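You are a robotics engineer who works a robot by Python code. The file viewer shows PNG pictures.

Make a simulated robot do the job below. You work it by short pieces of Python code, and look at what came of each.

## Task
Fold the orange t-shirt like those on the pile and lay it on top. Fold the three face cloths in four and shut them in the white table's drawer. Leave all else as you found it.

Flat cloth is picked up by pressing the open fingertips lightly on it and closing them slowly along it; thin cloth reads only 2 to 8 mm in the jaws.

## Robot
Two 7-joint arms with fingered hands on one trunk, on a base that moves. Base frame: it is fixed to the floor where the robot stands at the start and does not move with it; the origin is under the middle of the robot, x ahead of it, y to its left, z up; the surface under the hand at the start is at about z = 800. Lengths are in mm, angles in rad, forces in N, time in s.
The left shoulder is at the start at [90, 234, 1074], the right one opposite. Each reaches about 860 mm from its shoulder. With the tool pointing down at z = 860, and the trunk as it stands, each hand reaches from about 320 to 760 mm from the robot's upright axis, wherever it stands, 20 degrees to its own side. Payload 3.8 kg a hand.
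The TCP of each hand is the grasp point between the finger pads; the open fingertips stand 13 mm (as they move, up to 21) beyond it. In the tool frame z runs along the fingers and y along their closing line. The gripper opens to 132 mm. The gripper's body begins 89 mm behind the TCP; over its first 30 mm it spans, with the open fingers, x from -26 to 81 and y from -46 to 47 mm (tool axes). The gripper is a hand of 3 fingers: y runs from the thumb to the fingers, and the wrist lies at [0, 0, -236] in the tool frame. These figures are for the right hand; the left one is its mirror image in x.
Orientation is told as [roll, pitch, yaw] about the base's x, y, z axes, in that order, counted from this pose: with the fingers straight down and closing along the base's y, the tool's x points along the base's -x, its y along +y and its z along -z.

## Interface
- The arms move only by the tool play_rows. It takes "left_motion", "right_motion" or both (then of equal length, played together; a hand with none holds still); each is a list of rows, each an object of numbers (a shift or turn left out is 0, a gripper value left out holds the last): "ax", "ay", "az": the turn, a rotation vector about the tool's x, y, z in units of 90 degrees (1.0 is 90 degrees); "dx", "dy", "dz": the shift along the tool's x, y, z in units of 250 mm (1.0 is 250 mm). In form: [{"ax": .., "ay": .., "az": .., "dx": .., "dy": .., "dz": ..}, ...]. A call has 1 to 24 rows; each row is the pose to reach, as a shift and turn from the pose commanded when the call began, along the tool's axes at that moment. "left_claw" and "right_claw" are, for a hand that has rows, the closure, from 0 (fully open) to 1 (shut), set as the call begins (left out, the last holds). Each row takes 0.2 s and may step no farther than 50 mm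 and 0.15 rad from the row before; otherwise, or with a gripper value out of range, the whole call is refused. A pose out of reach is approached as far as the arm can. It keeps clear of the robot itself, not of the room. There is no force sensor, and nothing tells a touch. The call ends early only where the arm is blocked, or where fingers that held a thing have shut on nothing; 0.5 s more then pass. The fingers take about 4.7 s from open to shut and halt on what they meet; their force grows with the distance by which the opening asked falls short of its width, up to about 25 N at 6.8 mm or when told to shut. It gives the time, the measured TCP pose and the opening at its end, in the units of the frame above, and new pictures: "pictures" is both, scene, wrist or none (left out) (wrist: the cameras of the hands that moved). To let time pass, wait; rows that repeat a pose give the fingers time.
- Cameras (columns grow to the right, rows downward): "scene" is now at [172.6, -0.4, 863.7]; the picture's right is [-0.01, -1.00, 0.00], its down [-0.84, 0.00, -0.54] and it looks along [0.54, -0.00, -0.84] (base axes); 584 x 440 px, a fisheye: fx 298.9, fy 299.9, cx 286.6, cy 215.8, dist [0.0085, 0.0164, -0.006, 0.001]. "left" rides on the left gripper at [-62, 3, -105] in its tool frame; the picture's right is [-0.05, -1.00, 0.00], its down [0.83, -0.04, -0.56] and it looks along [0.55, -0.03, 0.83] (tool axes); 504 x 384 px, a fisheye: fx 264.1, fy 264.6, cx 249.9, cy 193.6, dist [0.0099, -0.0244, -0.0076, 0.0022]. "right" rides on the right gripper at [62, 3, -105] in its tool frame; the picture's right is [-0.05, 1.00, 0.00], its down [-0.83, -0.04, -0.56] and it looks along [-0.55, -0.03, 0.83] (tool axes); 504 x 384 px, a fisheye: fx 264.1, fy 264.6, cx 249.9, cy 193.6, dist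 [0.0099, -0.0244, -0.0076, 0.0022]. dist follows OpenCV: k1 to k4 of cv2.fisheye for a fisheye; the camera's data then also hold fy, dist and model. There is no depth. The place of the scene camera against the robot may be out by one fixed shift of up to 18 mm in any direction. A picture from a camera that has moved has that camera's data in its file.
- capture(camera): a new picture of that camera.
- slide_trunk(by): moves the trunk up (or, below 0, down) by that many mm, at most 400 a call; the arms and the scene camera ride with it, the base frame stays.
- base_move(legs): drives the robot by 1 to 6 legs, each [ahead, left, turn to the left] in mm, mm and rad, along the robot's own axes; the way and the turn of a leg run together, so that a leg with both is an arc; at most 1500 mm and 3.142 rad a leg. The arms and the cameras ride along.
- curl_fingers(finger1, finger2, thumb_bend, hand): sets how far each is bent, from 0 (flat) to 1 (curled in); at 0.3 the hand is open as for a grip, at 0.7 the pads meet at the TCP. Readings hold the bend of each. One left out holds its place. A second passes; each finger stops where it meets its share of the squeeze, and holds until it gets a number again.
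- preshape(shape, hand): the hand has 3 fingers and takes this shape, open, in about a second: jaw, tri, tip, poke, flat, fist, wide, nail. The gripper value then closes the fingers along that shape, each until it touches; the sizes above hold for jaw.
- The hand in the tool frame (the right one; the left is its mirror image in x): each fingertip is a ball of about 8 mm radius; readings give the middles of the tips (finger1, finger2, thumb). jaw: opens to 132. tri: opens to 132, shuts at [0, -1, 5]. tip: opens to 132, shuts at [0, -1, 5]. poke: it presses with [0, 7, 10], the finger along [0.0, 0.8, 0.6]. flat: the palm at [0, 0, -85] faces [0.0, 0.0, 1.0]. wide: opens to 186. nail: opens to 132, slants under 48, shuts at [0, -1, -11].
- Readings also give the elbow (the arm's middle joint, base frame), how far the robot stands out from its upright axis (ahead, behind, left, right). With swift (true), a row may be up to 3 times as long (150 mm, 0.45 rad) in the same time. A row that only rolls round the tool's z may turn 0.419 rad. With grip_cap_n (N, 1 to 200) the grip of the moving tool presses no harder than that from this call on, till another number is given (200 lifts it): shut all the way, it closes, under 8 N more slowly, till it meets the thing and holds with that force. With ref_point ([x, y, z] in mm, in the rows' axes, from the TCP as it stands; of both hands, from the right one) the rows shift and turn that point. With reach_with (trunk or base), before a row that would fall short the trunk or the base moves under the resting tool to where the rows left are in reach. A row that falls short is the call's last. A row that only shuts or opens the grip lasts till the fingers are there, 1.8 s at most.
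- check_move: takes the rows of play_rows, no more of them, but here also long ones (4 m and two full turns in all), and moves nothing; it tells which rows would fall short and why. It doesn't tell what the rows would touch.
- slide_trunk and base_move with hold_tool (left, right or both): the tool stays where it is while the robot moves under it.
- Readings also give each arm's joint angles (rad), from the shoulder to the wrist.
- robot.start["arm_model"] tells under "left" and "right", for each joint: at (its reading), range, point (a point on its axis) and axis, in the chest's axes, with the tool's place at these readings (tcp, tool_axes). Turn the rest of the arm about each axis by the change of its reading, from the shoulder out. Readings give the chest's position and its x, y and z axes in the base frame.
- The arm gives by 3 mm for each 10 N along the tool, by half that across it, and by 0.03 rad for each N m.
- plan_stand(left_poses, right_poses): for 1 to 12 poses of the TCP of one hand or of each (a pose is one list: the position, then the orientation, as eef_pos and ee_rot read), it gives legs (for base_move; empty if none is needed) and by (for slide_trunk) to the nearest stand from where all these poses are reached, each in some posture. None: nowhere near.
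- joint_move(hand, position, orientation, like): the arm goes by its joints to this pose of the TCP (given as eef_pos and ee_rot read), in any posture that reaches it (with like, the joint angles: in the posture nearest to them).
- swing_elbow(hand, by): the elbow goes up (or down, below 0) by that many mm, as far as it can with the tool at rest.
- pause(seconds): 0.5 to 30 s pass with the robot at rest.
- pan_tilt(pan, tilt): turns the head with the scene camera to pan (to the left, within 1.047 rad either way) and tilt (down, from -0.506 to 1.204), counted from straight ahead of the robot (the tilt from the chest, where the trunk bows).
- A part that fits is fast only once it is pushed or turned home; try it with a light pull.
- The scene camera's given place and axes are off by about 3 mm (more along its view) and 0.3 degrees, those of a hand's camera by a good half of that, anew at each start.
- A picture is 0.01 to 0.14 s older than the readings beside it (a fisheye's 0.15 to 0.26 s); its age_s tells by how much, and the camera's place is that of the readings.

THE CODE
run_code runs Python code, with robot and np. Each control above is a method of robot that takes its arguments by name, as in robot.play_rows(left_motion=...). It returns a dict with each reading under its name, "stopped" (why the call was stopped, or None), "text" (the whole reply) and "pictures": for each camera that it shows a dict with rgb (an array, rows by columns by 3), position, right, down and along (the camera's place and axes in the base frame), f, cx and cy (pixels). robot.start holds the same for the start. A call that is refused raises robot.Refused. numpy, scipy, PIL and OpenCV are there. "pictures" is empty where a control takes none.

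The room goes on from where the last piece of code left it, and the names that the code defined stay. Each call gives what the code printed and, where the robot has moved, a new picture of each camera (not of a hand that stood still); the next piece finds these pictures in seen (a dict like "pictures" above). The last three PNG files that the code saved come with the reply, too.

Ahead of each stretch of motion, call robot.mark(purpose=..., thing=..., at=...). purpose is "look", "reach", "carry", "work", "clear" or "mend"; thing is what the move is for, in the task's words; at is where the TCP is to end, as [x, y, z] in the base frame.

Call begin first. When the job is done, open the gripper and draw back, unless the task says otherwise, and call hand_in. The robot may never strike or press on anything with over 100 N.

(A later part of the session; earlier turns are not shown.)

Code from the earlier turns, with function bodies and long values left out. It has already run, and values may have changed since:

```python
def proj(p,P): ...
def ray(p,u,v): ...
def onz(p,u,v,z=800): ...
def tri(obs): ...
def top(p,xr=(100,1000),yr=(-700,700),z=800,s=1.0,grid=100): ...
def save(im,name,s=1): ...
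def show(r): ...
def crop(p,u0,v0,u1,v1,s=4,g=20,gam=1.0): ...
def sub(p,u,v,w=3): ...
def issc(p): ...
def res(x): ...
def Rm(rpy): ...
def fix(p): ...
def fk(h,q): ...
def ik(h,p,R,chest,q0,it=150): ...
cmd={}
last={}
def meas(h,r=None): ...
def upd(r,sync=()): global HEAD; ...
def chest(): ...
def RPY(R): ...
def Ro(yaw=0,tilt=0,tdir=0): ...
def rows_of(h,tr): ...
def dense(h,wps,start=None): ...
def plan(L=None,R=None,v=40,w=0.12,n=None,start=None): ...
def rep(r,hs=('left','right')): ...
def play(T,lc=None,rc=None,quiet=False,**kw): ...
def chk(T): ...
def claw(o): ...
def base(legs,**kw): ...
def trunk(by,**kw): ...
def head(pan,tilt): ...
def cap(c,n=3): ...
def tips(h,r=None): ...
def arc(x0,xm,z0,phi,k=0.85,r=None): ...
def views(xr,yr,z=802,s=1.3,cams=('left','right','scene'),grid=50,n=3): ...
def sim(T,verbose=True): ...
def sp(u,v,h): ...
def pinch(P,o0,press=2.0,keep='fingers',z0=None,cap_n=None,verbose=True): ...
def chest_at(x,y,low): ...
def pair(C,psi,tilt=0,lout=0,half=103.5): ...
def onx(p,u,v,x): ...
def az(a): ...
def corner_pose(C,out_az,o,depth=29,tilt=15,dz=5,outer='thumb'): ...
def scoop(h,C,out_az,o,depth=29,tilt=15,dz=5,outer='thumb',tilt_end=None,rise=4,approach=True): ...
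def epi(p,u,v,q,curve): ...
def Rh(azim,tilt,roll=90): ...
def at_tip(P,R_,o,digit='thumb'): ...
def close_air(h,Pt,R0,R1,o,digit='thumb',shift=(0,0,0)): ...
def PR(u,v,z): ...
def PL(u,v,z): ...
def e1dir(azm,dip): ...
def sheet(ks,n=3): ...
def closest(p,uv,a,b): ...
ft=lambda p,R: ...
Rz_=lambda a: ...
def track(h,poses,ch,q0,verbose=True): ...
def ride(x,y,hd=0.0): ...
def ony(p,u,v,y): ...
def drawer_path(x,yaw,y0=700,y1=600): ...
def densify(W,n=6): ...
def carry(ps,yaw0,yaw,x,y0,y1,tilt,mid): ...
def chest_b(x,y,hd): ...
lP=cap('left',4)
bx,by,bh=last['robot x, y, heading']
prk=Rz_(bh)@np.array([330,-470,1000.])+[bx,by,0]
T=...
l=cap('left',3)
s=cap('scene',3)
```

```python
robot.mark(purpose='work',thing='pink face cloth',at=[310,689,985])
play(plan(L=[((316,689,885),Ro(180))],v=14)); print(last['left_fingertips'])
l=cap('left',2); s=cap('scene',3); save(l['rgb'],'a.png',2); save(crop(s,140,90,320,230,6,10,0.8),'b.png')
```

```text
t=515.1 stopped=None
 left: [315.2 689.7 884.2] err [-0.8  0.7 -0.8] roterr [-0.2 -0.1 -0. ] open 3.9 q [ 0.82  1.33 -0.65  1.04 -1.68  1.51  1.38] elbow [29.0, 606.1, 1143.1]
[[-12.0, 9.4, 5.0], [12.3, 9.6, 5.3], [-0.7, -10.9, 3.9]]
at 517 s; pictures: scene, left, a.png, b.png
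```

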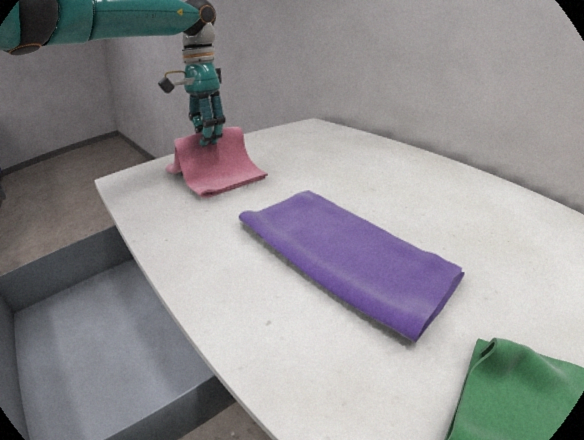

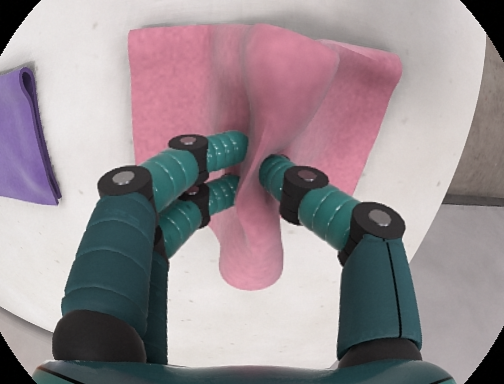

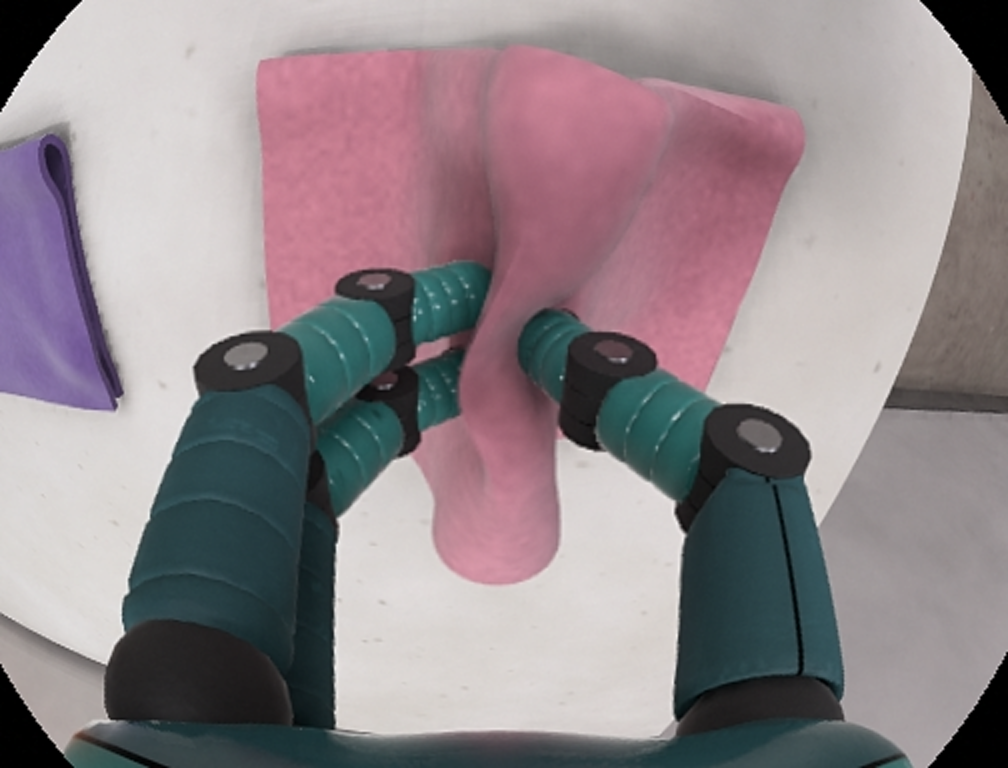

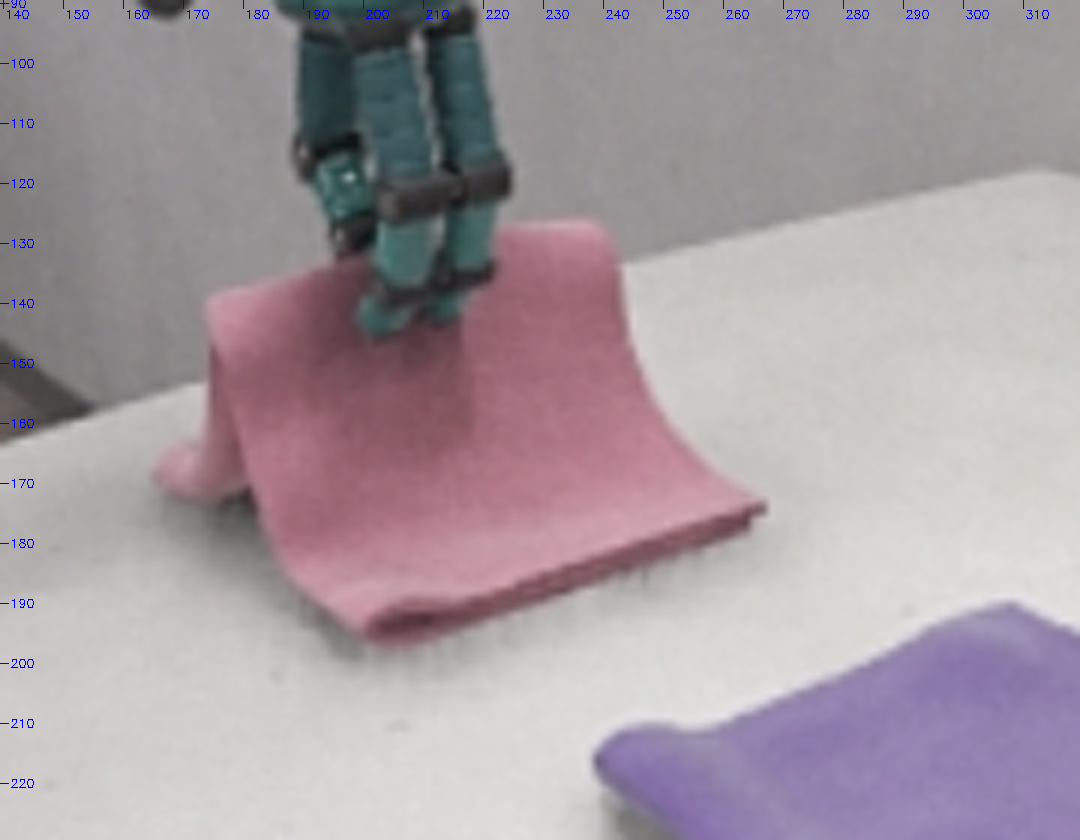

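```python
play(plan(L=[((310,680,990),Ro(178))],v=22)); print(last['left_fingertips'])
l=cap('left',2); s=cap('scene',3); save(l['rgb'],'a.png',2); save(crop(s,130,50,310,200,6,10,0.8),'b.png')
```

```text
t=519.5 stopped=None
 left: [309.2 680.  989.4] err [-0.8  0.  -0.6] roterr [-0.1 -0.3 -0.2] open 3.6 q [ 0.91  1.44 -0.57  1.15 -1.66  1.71  1.4 ] elbow [19.0, 613.2, 1184.8]
[[-12.0, 9.4, 5.0], [12.3, 9.6, 5.3], [-0.7, -10.9, 3.9]]
at 521 s; pictures: scene, left, a.png, b.png
```

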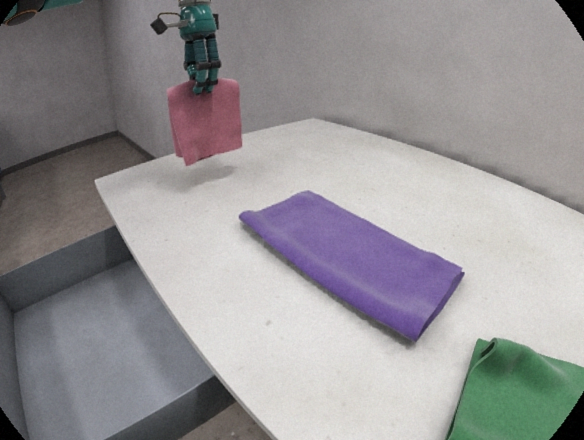

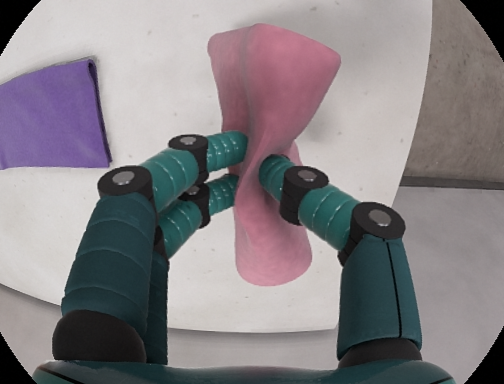

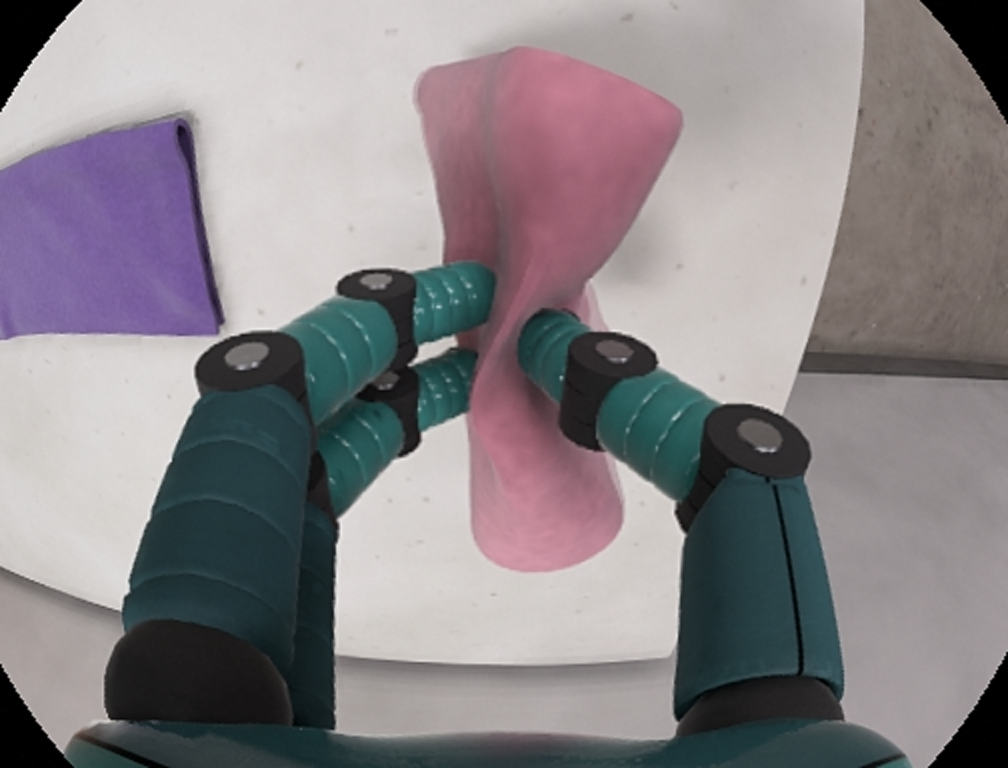

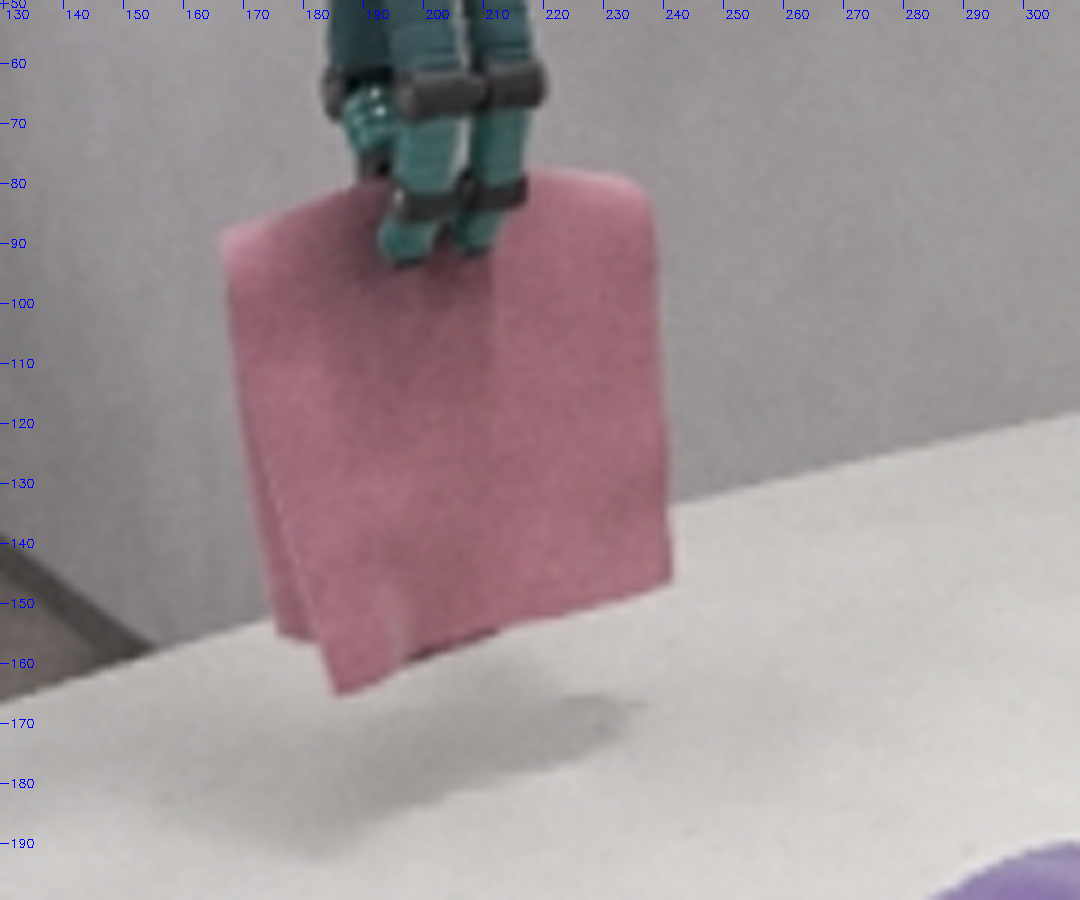

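```python
robot.mark(purpose='carry',thing='pink face cloth',at=[-35,775,990])
r=ride(-98,35,0.55)
head(0.95,0.6)
s=cap('scene',4); l=cap('left',3); save(s['rgb'],'a.png',2); save(top(s,(-260,260),(300,830),633,1.6,50),'b.png'); print(s['position'],cmd['left'][0])
```

```text
stopped:None | time:523.8 | left_eef_pos:[-27.9, 782.6, 988.8] | left_ee_rot:[-0.004, 0.0, -2.653] | left_opening:3.4 | right_eef_pos:[439.2, -180.8, 1001.1] | right_ee_rot:[0.045, -0.052, -0.533] | right_opening:45.1 | robot x, y, heading:[-96.2, 43.8, 0.554] | chest position:[-108.9, 34.6, 1183.2] | trunk travel left (down, up):[-481.0, 0.0]
[   9.282  205.121 1044.3  ] [-27.9 782.6 988.8]
at 525 s; pictures: scene, right, left, a.png, b.png
```

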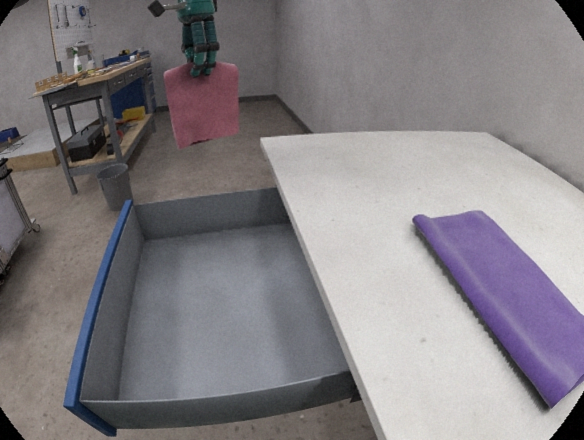

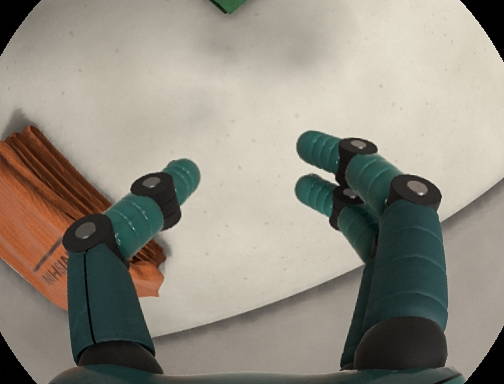

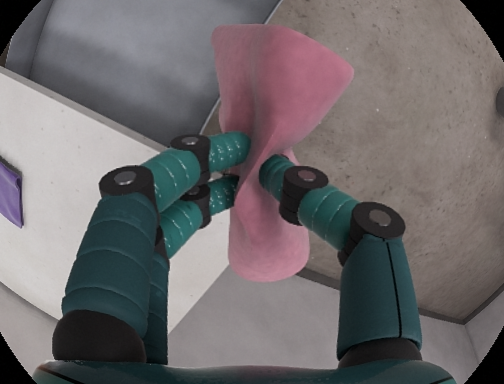

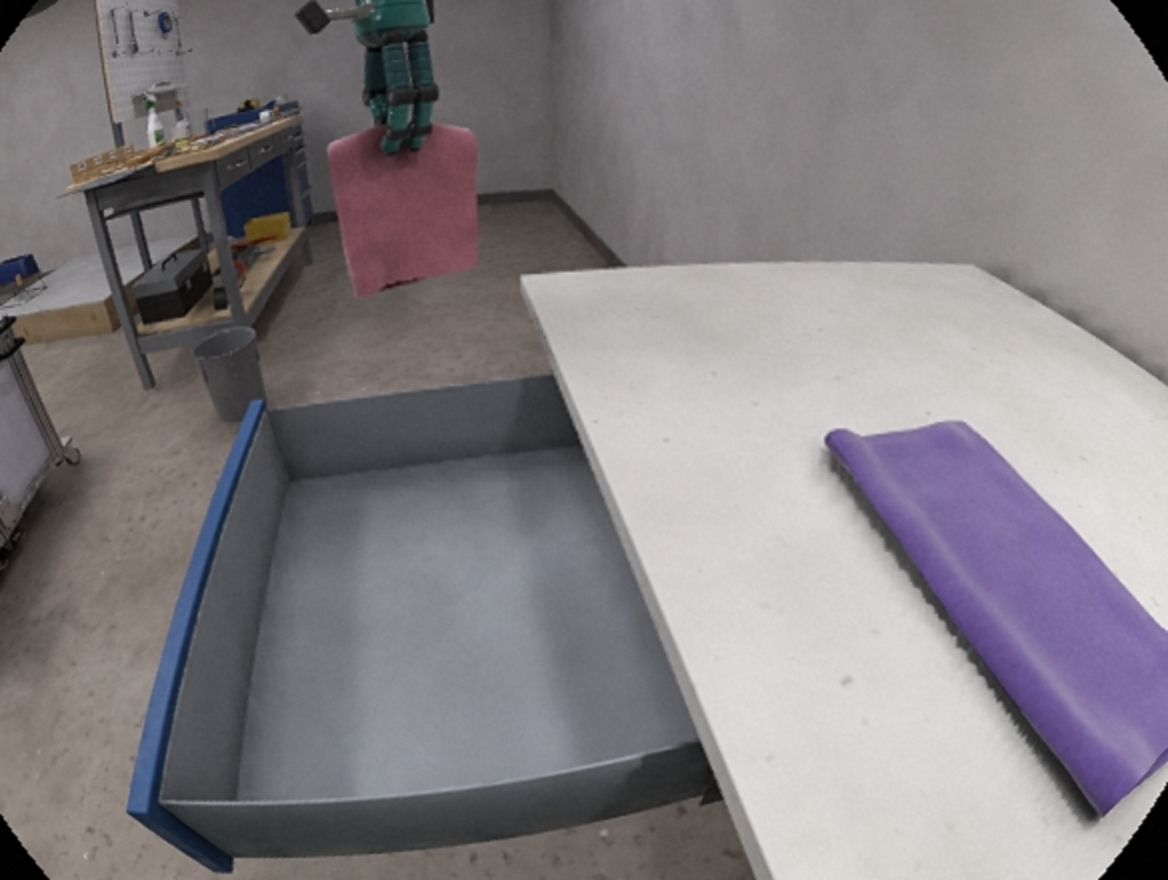

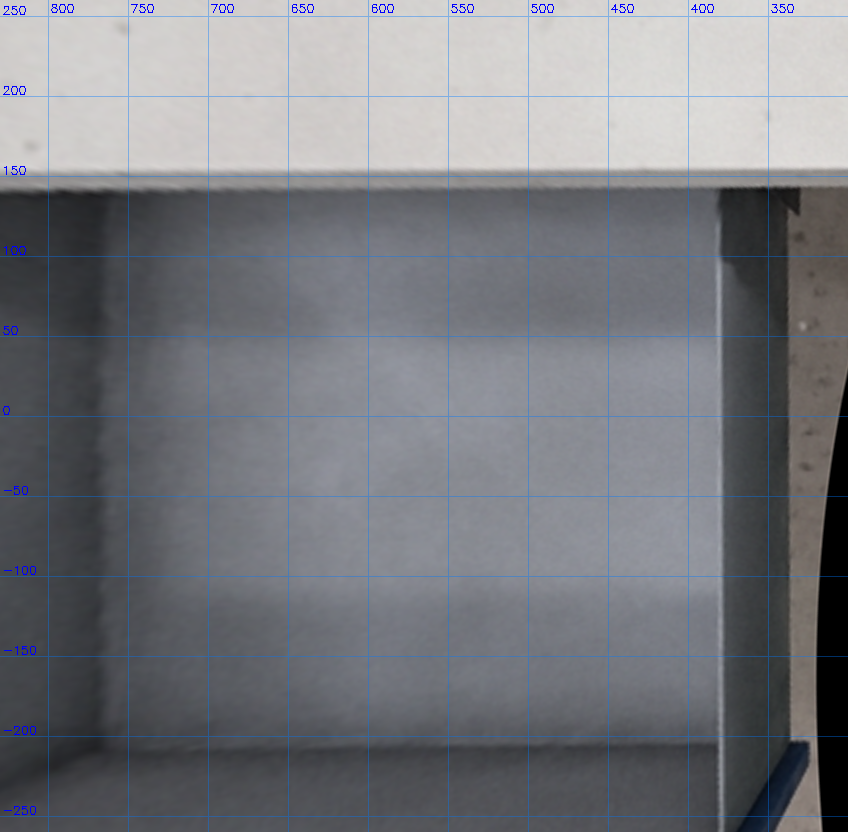

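```python
print('table edge',[onz(s,*uv,800).round() for uv in [(261,140),(310,255),(370,405)]])
robot.mark(purpose='carry',thing='pink face cloth',at=[22,598,664])
W=[((-8,725,905),Ro(186,12,90)),((0,700,820),Ro(180,26,90)),((2,680,772),Ro(180,32,90)),((10,640,738),Ro(180,36,90)),((20,610,698),Ro(180,40,90)),((22,598,666),Ro(180,43,90))]
T=plan(L=W,v=22,w=0.09)
print(len(T['left']),sim(T)); print(chk({'left':T['left']})['text'][:60] if len(T['left'])<=24 else '')
```

```text
table edge [array([ 94., 879., 800.]), array([ 95., 465., 800.]), array([ 94., 272., 800.])]
left err 0.2 margins [1.64 1.07 1.02 0.64 0.02 0.31 0.57] q4 1.17 1.87 elbow z 1029
22 True
every row is in reach
left fingertips at the last pose, as now bent (base frame): [[10.0, 595.0, 659.0], [34.0, 594.0, 657.0], [22.0, 608.0, 671.0]]
every row is in reach
left fingertips at the last pose, as n
at 525 s; pictures: scene
```

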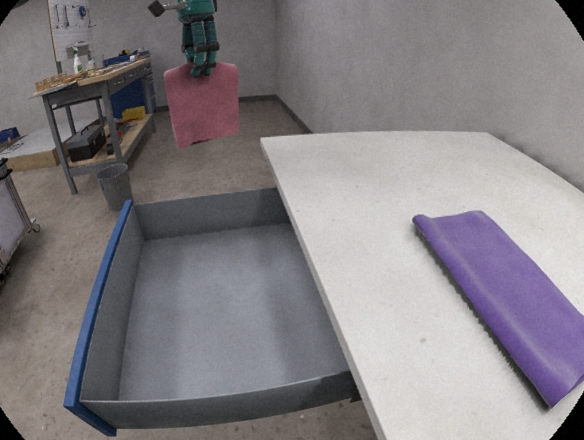

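```python
T=plan(L=W[:5],v=22,w=0.09); play(T)
s=cap('scene',3); l=cap('left',3); save(crop(s,110,150,350,400,4,20,0.8),'a.png'); save(l['rgb'],'b.png',2)
```

```text
t=530.2 stopped=None
 left: [ 20.2 609.9 699.1] err [ 0.2 -0.1  1.1] roterr [-0.2  0.  -0.1] open 3.6 q [ 0.61  1.05 -1.18  1.81 -2.86  1.46  2.17] elbow [-225.0, 541.8, 1030.0]
at 530 s; pictures: scene, left, a.png, b.png
```

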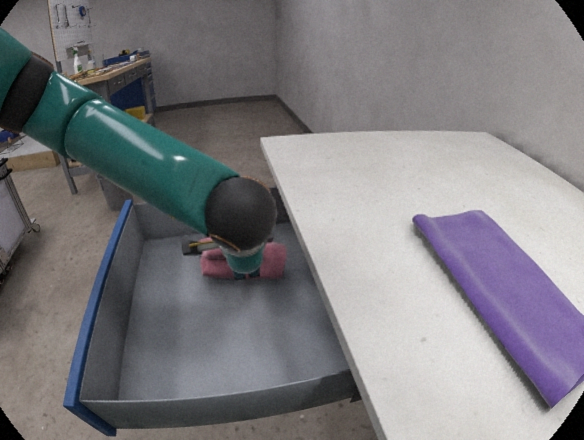

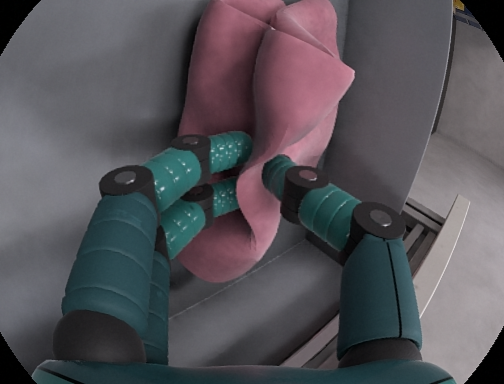

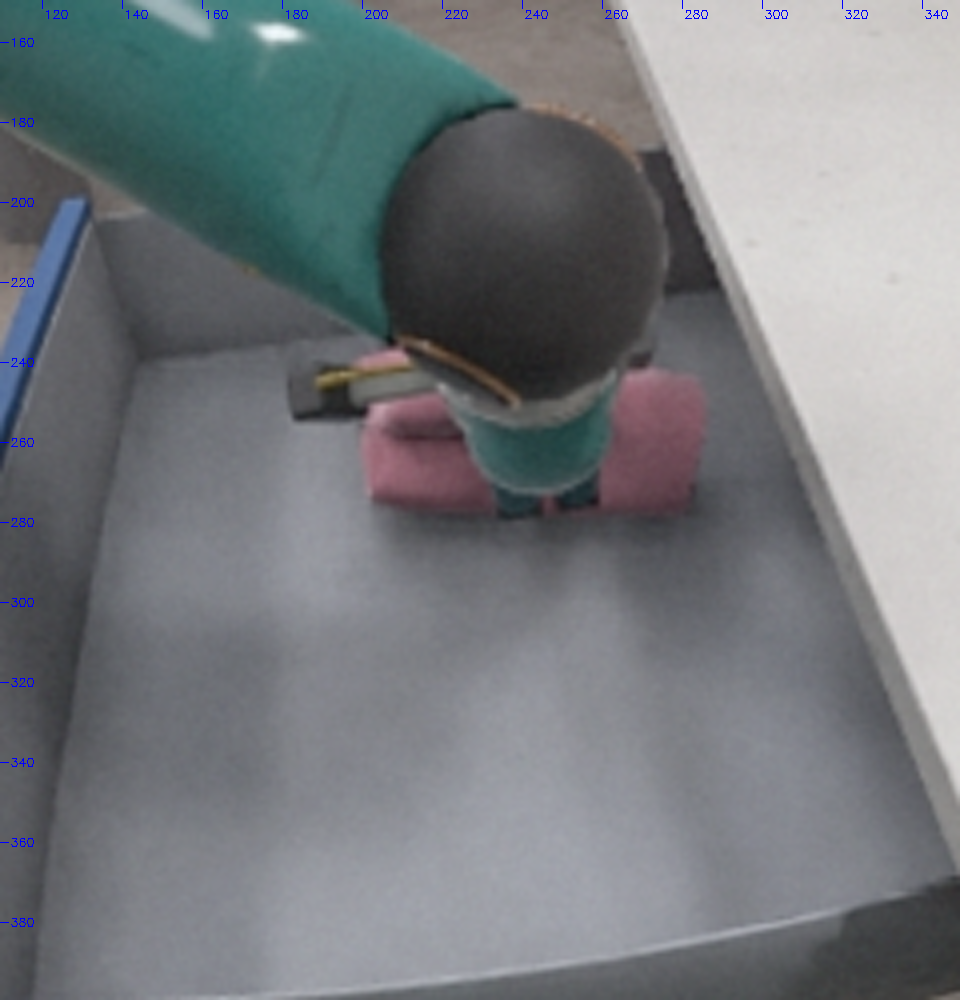

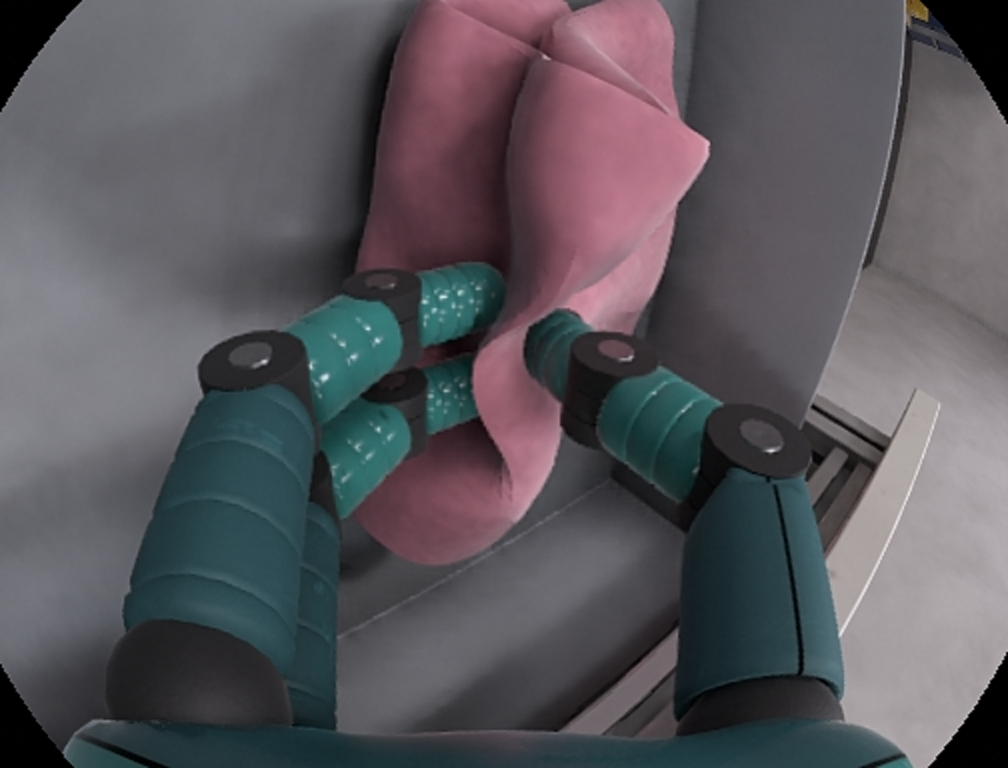

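```python
T=plan(L=[((21,575,697),Ro(180,39,88)),((22,540,688),Ro(180,38,85))],v=16)
if sim(T):
    play(T)
    s=cap('scene',3); l=cap('left',3); save(crop(s,110,150,350,400,4,20,0.8),'a.png'); save(l['rgb'],'b.png',2)
```

```text
left err 0.3 margins [1.8  1.42 1.07 0.58 0.02 0.5  0.53] q4 1.82 1.93 elbow z 1036
t=532.0 stopped=None
 left: [ 22.5 539.9 689.3] err [ 0.5 -0.1  1.3] roterr [ 0.2  0.1 -0.2] open 3.6 q [ 0.74  1.01 -1.44  1.93 -2.86  1.52  2.43] elbow [-194.9, 544.0, 1034.1]
at 532 s; pictures: scene, left, a.png, b.png
```

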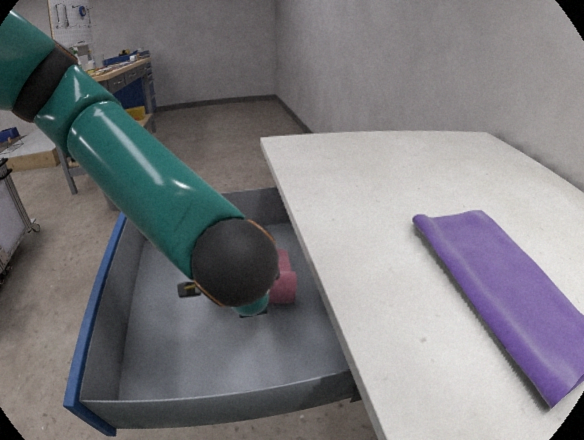

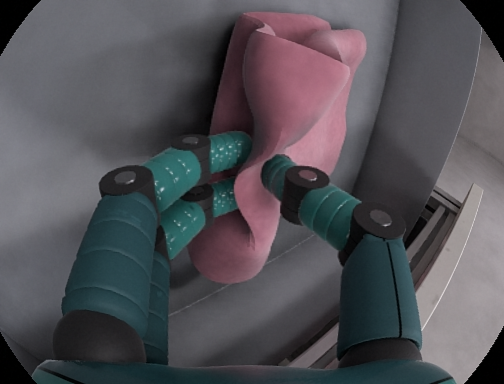

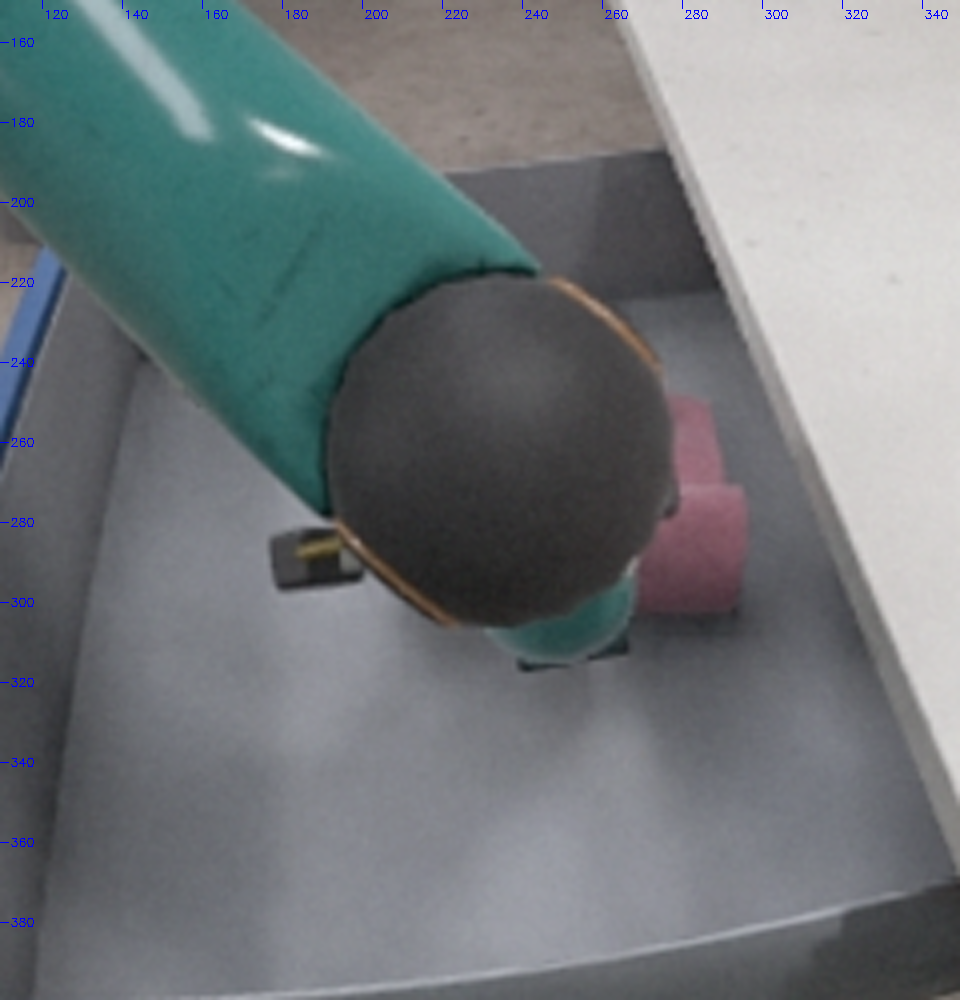

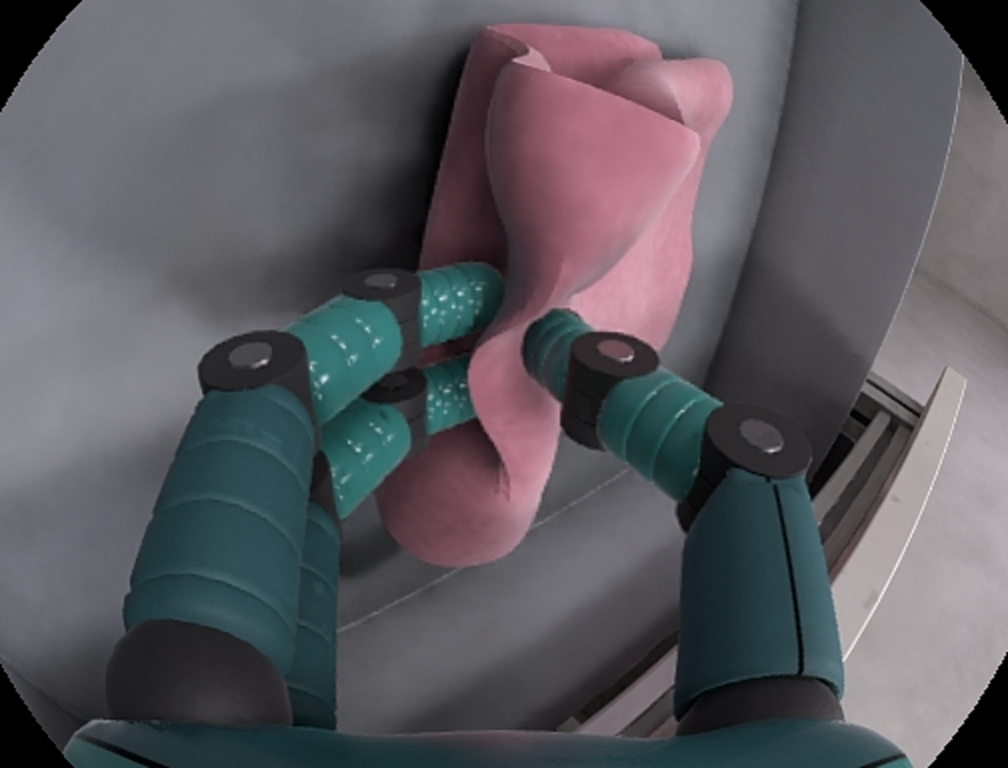

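```python
print('lower end',onz(l,331,25,640),onz(l,318,16,645),'lower kink',onz(l,244,14,650))
for z in (650,660,670): print('upper end',z,onz(l,363,33,z).round(),onz(l,346,125,z).round(),onz(l,337,165,z).round())
print('far corner',onz(s,286,250,650).round(),onz(s,295,285,690).round(),onz(s,293,302,665).round())
print('wall foot',onz(l,385,100,633).round(),onz(l,362,165,633).round(), 'back wall',onz(l,240,282,633).round())
save(crop(l,215,0,385,110,6.5,10,0.8),'a.png')
```

```text
lower end [-50.934 649.506 640.   ] [-55.214 626.248 645.   ] lower kink [-49.095 560.512 650.   ]
upper end 650 [-51. 683. 650.] [ 36. 685. 650.] [ 81. 687. 650.]
upper end 660 [-50. 665. 660.] [ 30. 667. 660.] [ 70. 669. 660.]
upper end 670 [-50. 647. 670.] [ 23. 649. 670.] [ 59. 651. 670.]
far corner [105. 650. 650.] [ 91. 518. 690.] [ 85. 505. 665.]
wall foot [ 25. 805. 633.] [120. 790. 633.] back wall [214. 585. 633.]
at 532 s; pictures: a.png
```

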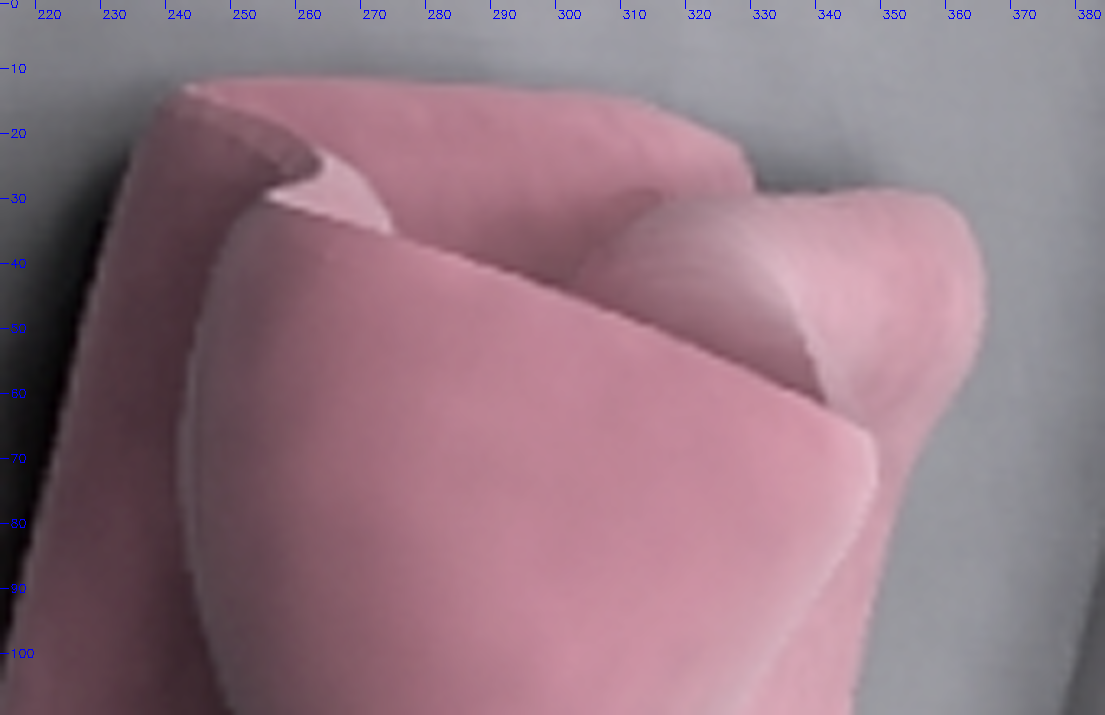

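```python
print(cmd)
print(meas('left'))
pl=cap('left'); ps=cap('scene')
save(pl['rgb'],'a_left.png',2); save(ps['rgb'],'a_scene.png',2)
```

```text
{'left': (array([ 22., 540., 688.]), array([[ 0.998,  0.018,  0.054],
       [-0.018, -0.79 ,  0.613],
       [ 0.054, -0.613, -0.788]])), 'right': (array([ 439.2, -180.8, 1001.1]), array([[-0.86 ,  0.506,  0.068],
       [ 0.507,  0.862,  0.012],
       [-0.052,  0.045, -0.998]]))}
(array([ 22.5, 539.9, 689.3]), array([[ 0.998,  0.014,  0.055],
       [-0.023, -0.787,  0.616],
       [ 0.052, -0.616, -0.786]]))
at 532 s; pictures: a_left.png, a_scene.png
```

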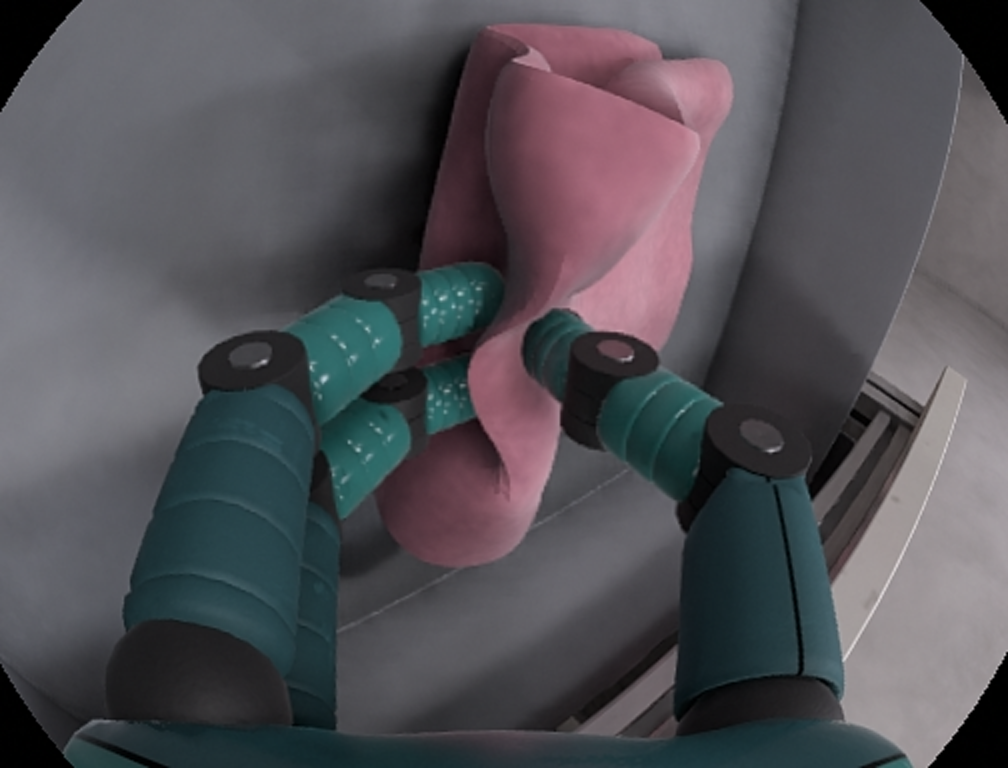

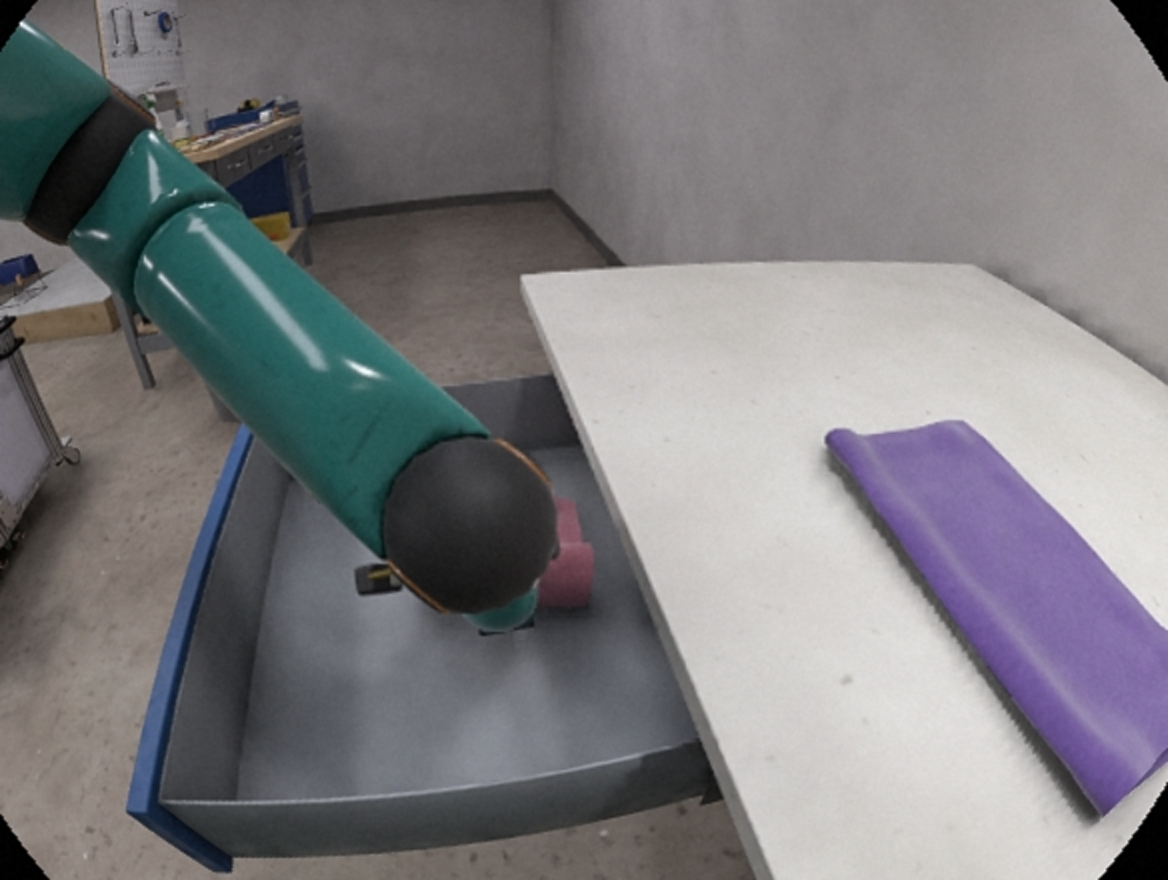

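```python
R0=cmd['left'][1]
T=plan(L=[(np.array([22,512,668.]),Ro(180,38,85))],v=12)
print(len(T['left']),sim(T))
robot.mark(purpose='carry',thing='pink face cloth',at=[22,512,668])
r=play(T)
print(tips('left'))
pl=cap('left'); ps=cap('scene')
save(pl['rgb'],'a_left.png',2); save(ps['rgb'],'a_scene.png',2)
```

```text
left err 0.3 margins [1.94 1.34 0.94 0.58 0.02 0.48 0.42] q4 1.9 1.93 elbow z 1030
5 True
t=533.6 stopped=None
 left: [ 23.  511.6 669.8] err [ 1.  -0.4  1.8] roterr [ 0.2 -0.  -0.2] open 3.6 q [ 0.79  0.93 -1.58  1.9  -2.86  1.54  2.55] elbow [-168.9, 536.1, 1025.0]
[[ 11.462 509.477 661.835]
 [ 35.203 509.509 663.692]
 [ 22.547 523.884 674.052]]
at 534 s; pictures: scene, left, a_left.png, a_scene.png
```

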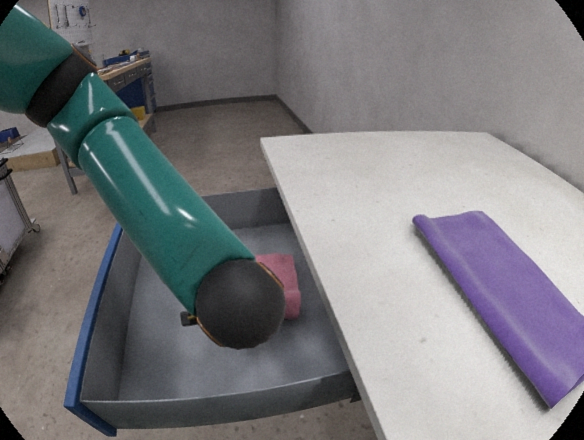

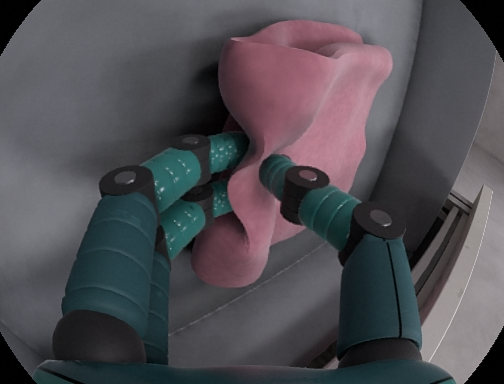

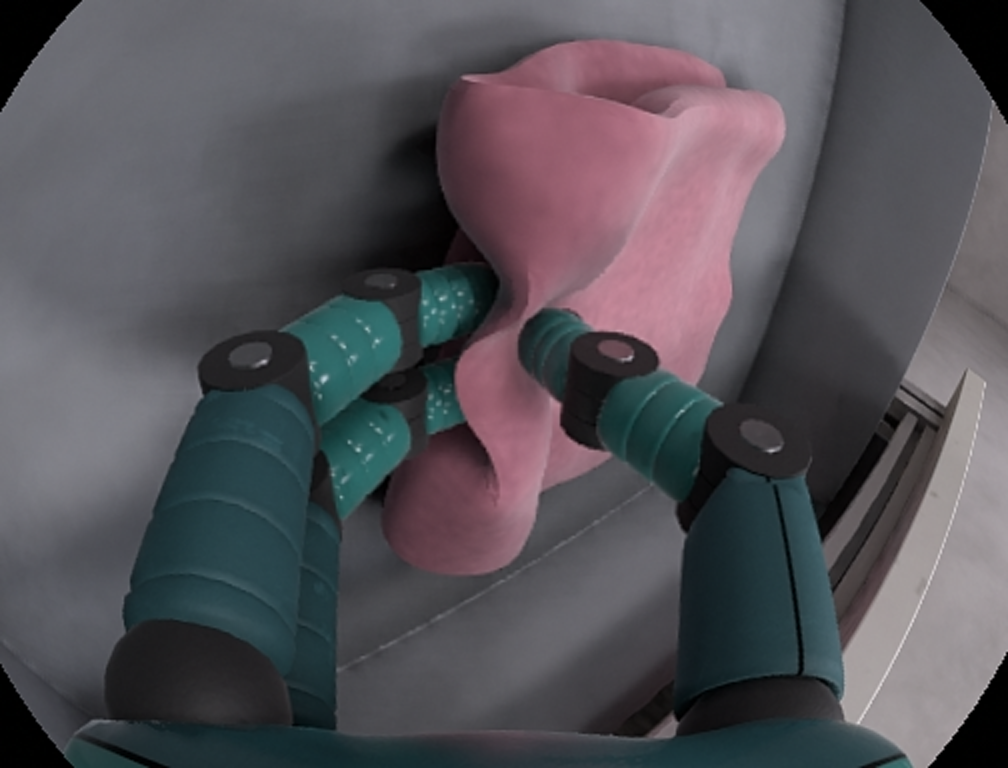

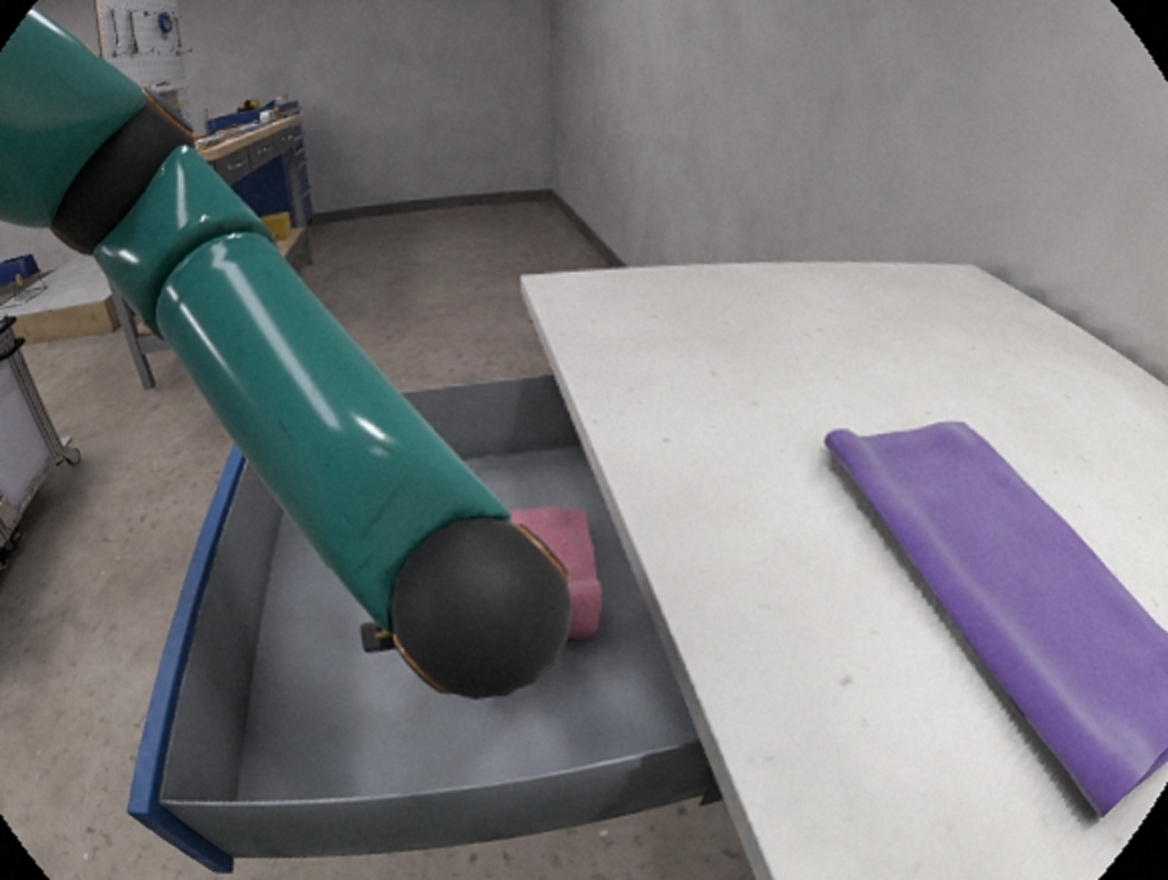

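```python
R1=Ro(180,38,85)
robot.mark(purpose='carry',thing='pink face cloth',at=[22,499,663])
r=play(plan(L=[(np.array([22,499,663.]),R1)],v=10),quiet=True)
robot.mark(purpose='clear',thing='pink face cloth',at=[18,470,720])
p0=np.array([22,499,663.])
tr=[]
for i in range(1,8):
    o=min(34,5.6*i)
    tr.append((p0-R1[:,1]*o/2*0.8,R1))
r=play({'left':tr},lc=claw(36))
pl=cap('left'); save(pl['rgb'],'a_left.png',2)
```

```text
t=536.2 stopped=None
 left: [ 22.4 509.6 672.7] err [ 0.65  -0.139  1.359] roterr [ 0.2 -0.  -0.2] open 35.8 q [ 0.81  0.94 -1.59  1.92 -2.86  1.55  2.56] elbow [-166.1, 538.0, 1027.0]
at 536 s; pictures: scene, left, a_left.png
```

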